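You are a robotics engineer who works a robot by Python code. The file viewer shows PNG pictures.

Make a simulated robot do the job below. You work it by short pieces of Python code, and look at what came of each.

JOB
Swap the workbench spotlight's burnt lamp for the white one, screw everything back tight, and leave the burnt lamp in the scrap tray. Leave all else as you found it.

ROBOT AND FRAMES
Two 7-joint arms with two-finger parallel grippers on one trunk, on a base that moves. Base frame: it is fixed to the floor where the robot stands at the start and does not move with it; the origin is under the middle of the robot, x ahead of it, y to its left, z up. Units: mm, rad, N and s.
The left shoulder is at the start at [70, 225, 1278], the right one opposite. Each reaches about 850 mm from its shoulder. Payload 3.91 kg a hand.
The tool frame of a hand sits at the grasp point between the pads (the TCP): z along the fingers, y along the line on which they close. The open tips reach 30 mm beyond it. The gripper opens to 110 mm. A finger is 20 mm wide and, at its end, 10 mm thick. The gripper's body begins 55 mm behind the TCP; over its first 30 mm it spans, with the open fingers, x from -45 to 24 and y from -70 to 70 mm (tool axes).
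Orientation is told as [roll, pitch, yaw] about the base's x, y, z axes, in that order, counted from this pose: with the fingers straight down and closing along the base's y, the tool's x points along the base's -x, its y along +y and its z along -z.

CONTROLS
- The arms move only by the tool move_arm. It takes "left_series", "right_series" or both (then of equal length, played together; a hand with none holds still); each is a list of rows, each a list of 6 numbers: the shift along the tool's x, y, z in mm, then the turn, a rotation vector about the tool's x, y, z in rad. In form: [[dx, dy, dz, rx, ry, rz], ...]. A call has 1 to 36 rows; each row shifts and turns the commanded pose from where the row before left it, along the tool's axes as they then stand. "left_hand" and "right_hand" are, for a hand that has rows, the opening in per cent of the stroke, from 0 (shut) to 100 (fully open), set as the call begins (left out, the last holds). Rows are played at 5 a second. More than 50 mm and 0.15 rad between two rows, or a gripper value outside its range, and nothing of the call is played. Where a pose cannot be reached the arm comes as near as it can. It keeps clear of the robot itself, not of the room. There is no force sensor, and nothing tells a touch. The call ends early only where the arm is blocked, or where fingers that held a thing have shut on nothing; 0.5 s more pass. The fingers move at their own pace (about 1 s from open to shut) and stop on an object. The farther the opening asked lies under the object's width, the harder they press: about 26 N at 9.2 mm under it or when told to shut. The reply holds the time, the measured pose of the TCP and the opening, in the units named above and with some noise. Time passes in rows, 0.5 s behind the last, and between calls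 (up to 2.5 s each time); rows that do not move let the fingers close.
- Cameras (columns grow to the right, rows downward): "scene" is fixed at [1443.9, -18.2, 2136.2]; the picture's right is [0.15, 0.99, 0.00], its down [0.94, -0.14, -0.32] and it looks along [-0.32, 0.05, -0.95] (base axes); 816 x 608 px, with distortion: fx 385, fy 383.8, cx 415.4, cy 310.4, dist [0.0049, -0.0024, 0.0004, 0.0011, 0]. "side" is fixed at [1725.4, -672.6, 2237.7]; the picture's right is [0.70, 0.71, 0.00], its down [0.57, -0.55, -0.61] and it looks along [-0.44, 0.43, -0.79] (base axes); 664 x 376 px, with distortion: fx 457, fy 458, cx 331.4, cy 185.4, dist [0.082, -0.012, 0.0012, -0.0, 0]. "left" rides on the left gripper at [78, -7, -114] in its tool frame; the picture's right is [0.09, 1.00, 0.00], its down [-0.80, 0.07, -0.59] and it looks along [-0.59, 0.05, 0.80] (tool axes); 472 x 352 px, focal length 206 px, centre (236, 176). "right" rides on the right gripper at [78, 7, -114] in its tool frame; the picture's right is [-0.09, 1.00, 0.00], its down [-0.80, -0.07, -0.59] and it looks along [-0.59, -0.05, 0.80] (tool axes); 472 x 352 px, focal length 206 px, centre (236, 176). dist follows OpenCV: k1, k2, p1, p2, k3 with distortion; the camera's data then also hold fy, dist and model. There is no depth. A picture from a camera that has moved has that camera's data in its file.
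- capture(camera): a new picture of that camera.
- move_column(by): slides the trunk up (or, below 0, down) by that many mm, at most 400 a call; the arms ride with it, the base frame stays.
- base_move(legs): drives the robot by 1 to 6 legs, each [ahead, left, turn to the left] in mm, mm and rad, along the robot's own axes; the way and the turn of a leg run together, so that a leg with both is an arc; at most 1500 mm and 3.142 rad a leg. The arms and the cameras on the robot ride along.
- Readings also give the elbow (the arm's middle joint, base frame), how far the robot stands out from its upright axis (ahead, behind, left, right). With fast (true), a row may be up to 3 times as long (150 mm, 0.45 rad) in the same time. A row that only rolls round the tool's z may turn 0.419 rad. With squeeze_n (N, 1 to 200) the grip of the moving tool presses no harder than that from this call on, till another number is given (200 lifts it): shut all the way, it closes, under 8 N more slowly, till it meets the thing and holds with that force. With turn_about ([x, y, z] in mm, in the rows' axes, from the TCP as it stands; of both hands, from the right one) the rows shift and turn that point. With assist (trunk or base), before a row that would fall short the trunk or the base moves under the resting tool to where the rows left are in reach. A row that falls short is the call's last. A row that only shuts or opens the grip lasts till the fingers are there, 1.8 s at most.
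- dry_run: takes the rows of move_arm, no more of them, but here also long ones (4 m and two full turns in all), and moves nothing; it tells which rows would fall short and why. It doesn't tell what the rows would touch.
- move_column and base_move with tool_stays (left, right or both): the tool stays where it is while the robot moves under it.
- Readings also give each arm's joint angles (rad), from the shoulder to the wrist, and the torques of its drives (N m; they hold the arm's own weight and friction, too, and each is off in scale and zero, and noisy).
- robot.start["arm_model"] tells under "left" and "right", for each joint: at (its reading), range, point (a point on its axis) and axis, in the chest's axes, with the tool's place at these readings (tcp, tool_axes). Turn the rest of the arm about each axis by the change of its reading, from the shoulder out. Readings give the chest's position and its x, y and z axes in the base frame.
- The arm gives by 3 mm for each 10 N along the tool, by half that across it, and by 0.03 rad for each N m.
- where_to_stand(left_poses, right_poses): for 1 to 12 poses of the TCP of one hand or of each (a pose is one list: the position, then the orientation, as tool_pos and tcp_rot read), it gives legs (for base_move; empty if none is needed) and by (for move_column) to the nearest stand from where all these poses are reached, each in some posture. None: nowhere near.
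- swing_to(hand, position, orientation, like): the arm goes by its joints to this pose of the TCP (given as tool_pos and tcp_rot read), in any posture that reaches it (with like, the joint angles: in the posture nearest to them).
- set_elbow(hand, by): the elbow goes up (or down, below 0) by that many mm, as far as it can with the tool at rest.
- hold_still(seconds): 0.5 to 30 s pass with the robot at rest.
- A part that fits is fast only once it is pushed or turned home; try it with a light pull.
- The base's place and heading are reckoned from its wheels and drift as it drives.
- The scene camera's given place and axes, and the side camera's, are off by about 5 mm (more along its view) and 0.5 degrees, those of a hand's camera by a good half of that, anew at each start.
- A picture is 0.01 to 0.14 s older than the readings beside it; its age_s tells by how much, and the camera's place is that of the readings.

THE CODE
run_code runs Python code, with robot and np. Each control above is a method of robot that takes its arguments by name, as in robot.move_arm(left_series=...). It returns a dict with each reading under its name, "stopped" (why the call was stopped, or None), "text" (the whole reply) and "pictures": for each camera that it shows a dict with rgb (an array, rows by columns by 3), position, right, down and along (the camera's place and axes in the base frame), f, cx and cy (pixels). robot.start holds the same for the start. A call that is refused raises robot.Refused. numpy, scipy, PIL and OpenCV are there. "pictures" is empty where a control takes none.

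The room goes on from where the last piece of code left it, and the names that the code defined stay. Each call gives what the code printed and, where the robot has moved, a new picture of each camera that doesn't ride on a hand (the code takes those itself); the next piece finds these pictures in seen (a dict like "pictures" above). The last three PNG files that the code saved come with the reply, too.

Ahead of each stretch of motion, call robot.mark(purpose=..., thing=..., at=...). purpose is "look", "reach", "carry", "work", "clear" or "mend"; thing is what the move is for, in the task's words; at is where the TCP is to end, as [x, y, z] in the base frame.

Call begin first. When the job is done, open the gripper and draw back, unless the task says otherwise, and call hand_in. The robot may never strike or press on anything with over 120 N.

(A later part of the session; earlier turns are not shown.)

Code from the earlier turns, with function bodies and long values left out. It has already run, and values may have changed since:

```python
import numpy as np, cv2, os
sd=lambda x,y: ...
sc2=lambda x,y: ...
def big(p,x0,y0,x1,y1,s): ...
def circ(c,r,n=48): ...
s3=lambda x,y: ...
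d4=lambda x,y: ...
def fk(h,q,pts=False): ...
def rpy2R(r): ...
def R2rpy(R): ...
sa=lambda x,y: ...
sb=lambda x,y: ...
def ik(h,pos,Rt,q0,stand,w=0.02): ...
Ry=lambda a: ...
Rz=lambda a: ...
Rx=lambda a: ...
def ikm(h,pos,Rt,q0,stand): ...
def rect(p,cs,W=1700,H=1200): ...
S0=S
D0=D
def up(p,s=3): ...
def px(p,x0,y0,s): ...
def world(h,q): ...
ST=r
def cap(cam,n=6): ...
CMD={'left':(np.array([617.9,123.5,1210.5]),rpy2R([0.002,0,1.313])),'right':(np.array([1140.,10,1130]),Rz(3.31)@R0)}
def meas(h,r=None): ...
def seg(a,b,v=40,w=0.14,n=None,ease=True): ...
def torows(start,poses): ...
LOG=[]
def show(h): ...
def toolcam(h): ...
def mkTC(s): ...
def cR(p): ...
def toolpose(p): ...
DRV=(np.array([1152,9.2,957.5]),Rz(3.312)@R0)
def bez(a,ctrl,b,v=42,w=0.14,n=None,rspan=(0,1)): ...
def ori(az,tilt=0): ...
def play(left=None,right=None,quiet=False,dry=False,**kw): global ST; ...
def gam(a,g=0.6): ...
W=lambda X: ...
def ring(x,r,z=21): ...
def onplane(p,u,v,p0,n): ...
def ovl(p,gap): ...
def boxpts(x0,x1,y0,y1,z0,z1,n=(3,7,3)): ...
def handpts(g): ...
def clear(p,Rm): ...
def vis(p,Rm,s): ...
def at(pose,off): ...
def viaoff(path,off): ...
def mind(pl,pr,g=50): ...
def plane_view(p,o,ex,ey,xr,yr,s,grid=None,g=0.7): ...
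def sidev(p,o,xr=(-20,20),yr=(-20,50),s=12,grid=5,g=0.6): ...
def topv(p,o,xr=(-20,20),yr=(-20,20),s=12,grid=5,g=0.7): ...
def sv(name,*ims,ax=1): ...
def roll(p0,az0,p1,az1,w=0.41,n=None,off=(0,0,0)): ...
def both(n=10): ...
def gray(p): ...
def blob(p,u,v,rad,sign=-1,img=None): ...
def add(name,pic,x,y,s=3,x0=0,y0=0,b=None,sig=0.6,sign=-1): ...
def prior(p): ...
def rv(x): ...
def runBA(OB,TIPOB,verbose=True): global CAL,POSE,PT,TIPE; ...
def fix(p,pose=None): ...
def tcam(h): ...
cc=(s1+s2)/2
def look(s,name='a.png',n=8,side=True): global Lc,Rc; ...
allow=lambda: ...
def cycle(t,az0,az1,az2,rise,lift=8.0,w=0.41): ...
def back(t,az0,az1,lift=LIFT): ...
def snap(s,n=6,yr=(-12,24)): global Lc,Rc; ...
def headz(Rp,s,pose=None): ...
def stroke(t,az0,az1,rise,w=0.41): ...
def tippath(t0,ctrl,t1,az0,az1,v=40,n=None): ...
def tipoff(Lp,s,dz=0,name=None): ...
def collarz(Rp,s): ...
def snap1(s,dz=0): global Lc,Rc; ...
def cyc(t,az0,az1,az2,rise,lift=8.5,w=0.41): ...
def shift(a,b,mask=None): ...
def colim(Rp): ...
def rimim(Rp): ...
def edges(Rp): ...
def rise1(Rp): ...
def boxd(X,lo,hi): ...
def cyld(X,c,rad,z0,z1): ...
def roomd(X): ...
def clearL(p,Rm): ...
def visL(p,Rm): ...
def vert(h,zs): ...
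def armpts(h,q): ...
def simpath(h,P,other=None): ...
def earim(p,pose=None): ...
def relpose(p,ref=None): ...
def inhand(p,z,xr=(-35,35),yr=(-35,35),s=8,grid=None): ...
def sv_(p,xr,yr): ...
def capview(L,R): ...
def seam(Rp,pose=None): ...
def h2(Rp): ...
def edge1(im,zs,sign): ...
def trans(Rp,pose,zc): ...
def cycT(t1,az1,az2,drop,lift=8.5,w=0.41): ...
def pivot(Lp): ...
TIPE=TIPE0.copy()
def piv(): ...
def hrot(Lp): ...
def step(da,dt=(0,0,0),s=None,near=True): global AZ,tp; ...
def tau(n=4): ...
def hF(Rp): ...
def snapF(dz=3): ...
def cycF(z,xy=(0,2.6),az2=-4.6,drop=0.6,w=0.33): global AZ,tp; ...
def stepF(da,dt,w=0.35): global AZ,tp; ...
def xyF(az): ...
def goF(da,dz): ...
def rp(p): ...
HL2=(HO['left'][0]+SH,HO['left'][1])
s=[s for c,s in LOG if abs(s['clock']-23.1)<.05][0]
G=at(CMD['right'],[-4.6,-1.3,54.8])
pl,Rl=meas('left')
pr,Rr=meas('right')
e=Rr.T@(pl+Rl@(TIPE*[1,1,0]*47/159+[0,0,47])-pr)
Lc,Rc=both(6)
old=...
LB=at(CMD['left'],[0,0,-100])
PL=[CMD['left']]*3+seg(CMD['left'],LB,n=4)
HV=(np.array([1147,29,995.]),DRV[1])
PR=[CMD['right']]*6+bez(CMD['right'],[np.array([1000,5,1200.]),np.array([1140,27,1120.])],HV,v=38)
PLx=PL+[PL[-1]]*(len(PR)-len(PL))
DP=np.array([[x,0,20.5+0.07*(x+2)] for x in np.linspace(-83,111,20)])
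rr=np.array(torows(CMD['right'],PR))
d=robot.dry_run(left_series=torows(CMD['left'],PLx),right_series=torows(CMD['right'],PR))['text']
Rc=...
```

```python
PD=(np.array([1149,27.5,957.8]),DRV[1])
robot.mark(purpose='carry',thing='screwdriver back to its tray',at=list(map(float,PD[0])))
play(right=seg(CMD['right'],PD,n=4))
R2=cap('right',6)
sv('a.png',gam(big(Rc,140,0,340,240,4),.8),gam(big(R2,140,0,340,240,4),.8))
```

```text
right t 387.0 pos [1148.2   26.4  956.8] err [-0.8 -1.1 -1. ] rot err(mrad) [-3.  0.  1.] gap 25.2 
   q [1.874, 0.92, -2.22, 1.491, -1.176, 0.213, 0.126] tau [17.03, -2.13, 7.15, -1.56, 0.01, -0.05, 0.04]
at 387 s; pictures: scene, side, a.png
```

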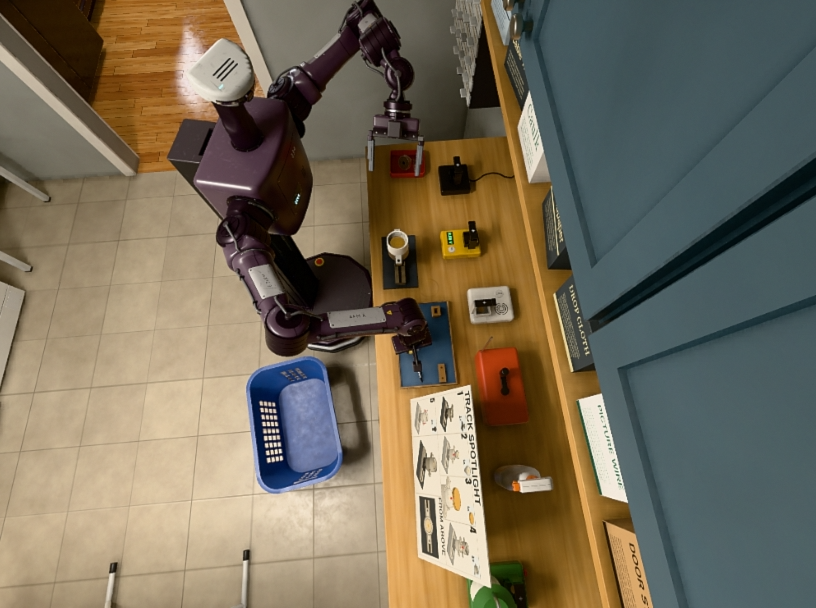

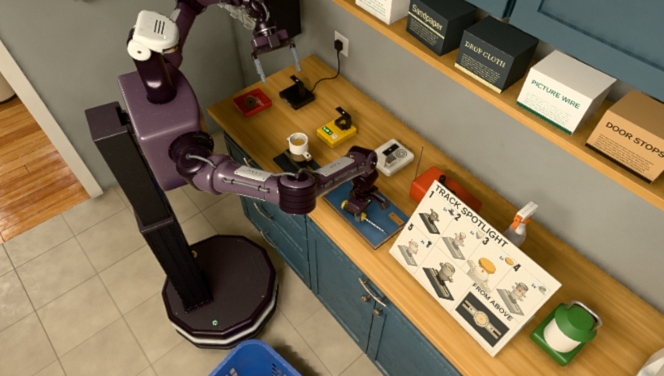

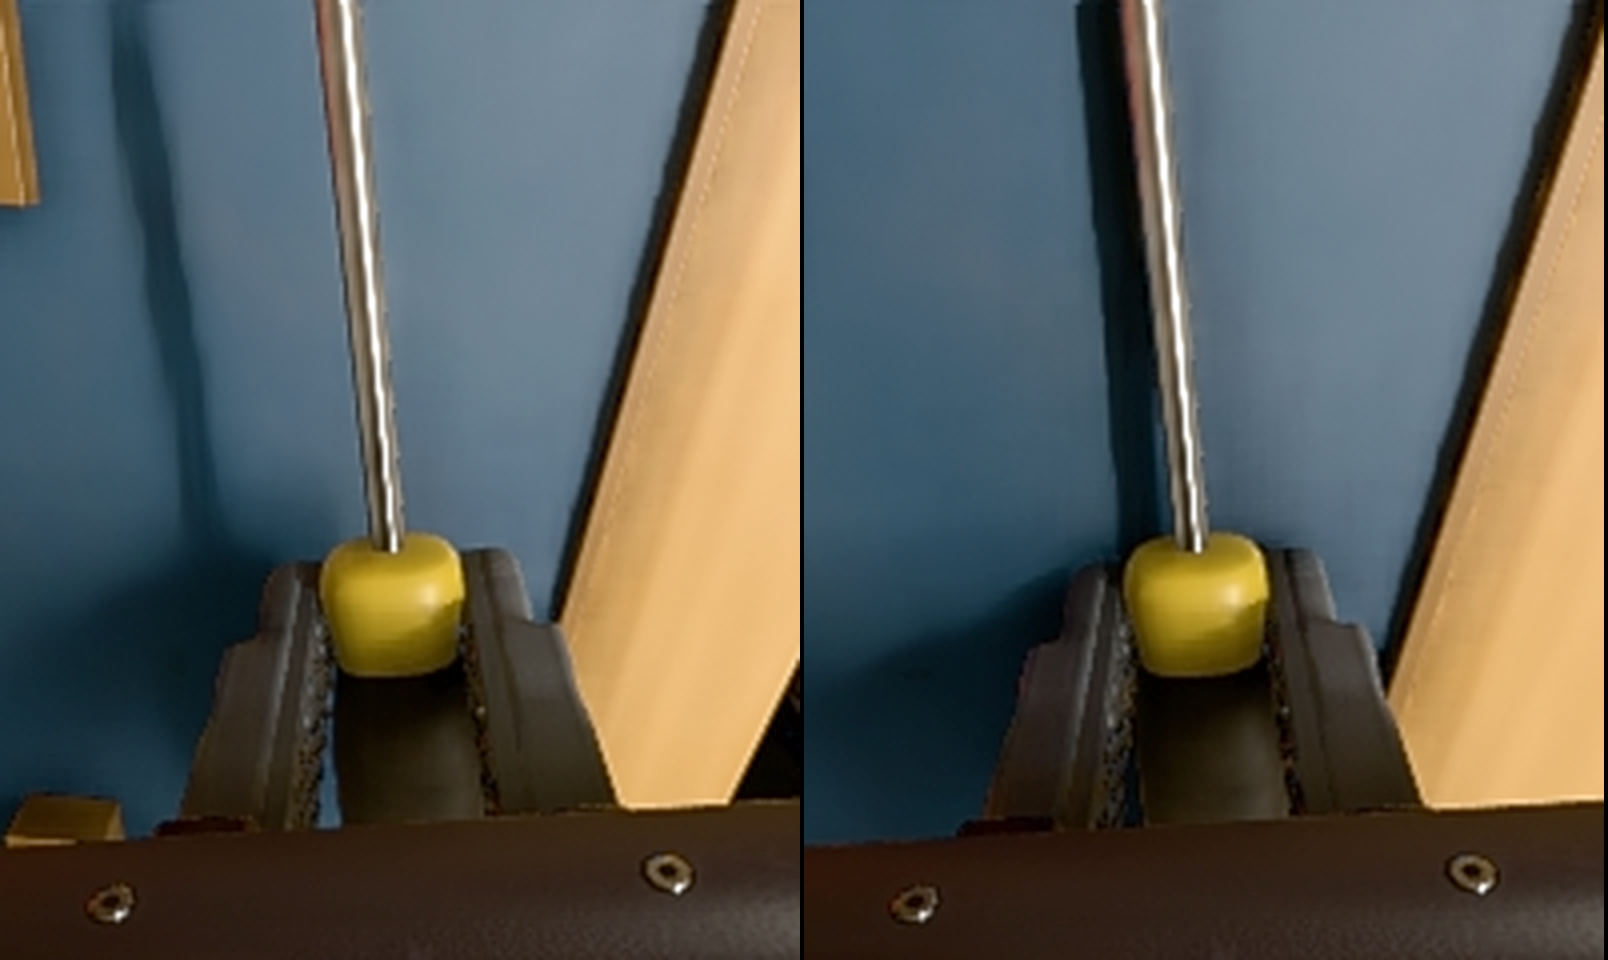

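```python
END=(np.array([1120,-40,1160.]),DRV[1])
robot.mark(purpose='clear',thing='screwdriver',at=list(map(float,END[0])))
play(right=[PD]*3+vert('right',[968,988,1015]),right_hand=40,quiet=True)
P=bez(CMD['right'],[CMD['right'][0]+[0,0,70]],END,n=6)
play(right=P,right_hand=100)
Lc,Rc=both(6)
sv('a.png',gam(big(Lc,0,0,472,352,2),.8),gam(big(Rc,0,0,472,352,2),.8))
S1=cap('scene',8); D1=cap('side',8)
sv('b.png',big(S0,350,130,570,420,4),big(S1,350,130,570,420,4))
sv('c.png',big(D0,210,60,500,260,3),big(D1,210,60,500,260,3))
```

```text
right t 390.9 pos [1121.   -39.6 1158.1] err [ 1.   0.4 -1.9] rot err(mrad) [-3.  0.  1.] gap 110.2 
   q [2.648, 0.953, -2.513, 1.824, -1.463, 0.525, 0.19] tau [11.78, -7.45, 7.06, -3.48, -0.17, 0.12, -0.06]
at 391 s; pictures: scene, side, a.png, b.png, c.png
```

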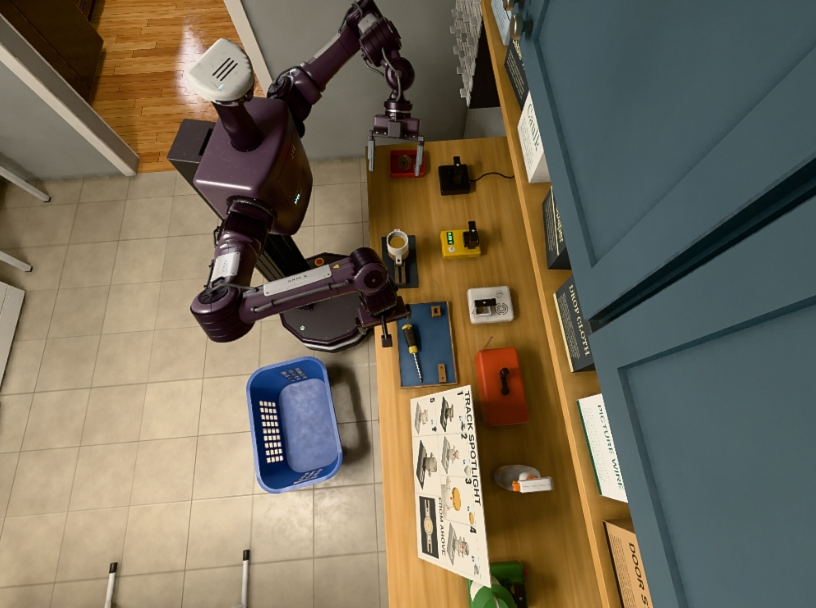

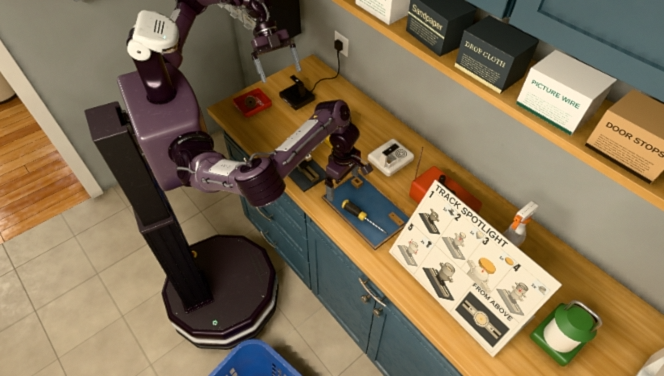

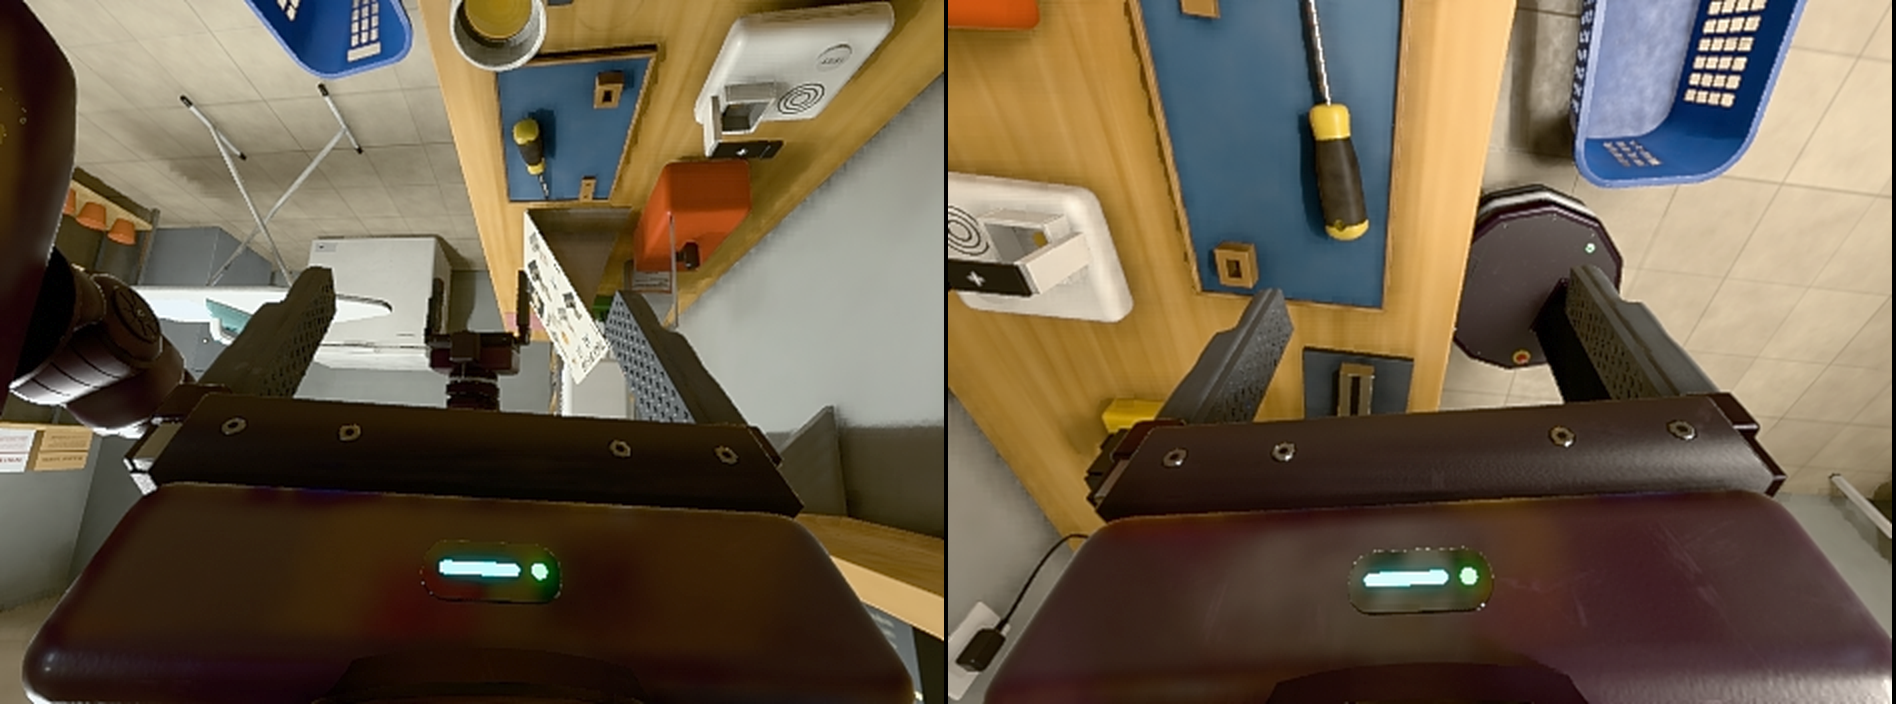

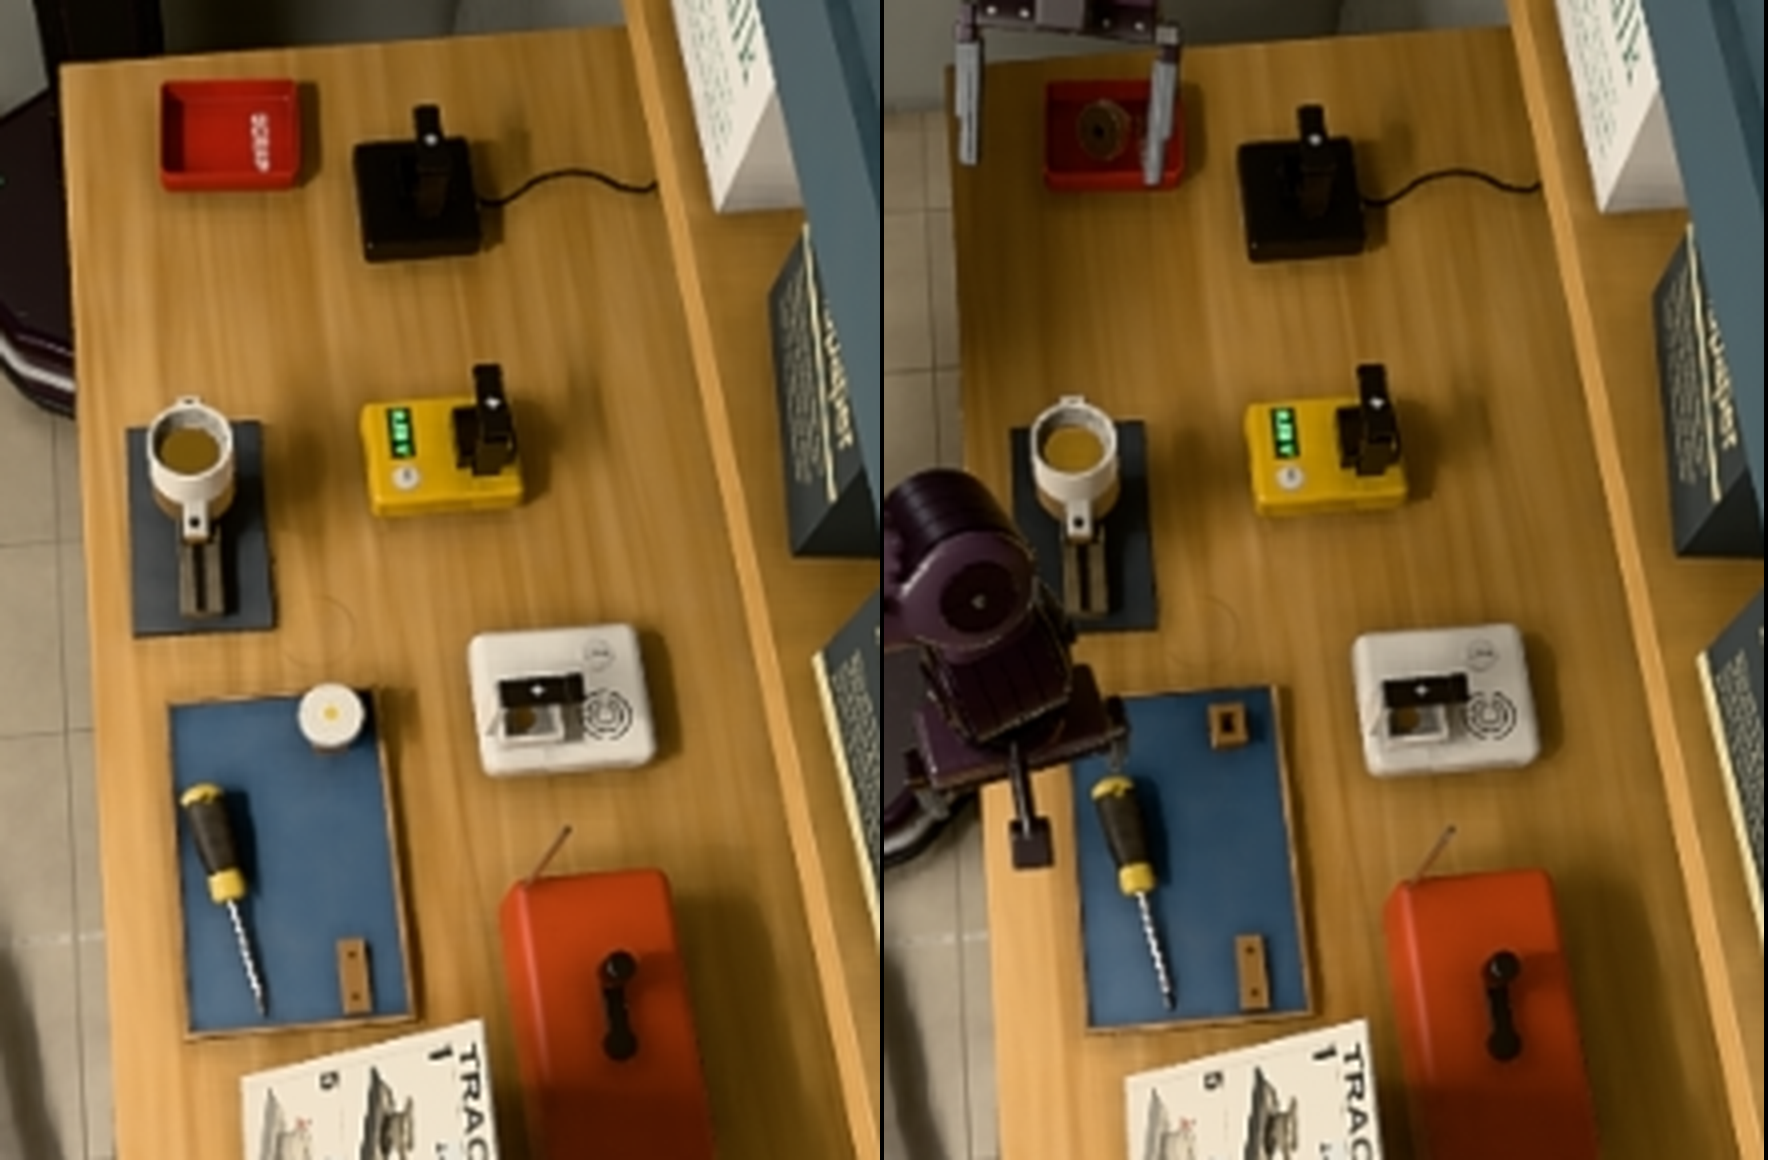

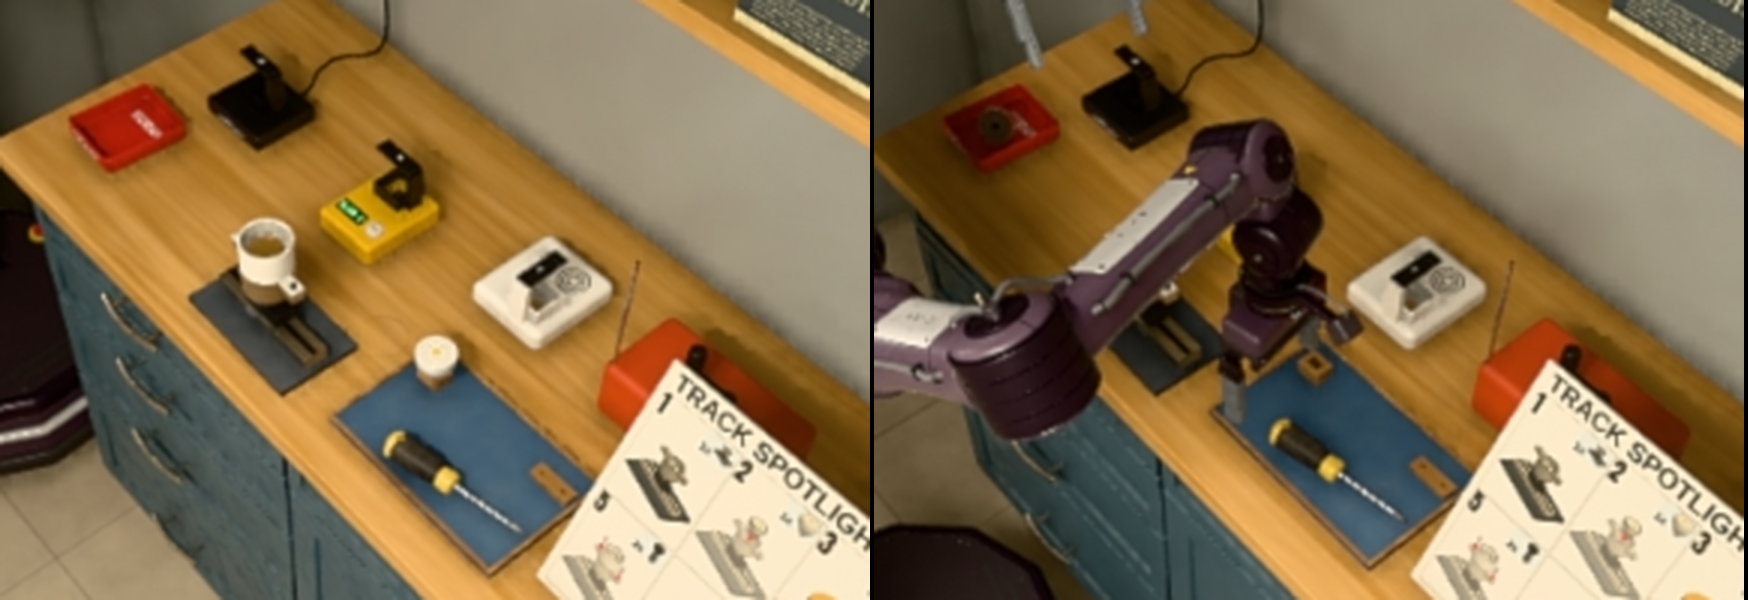

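Request:
hand_in()

```text
Handed in.
```

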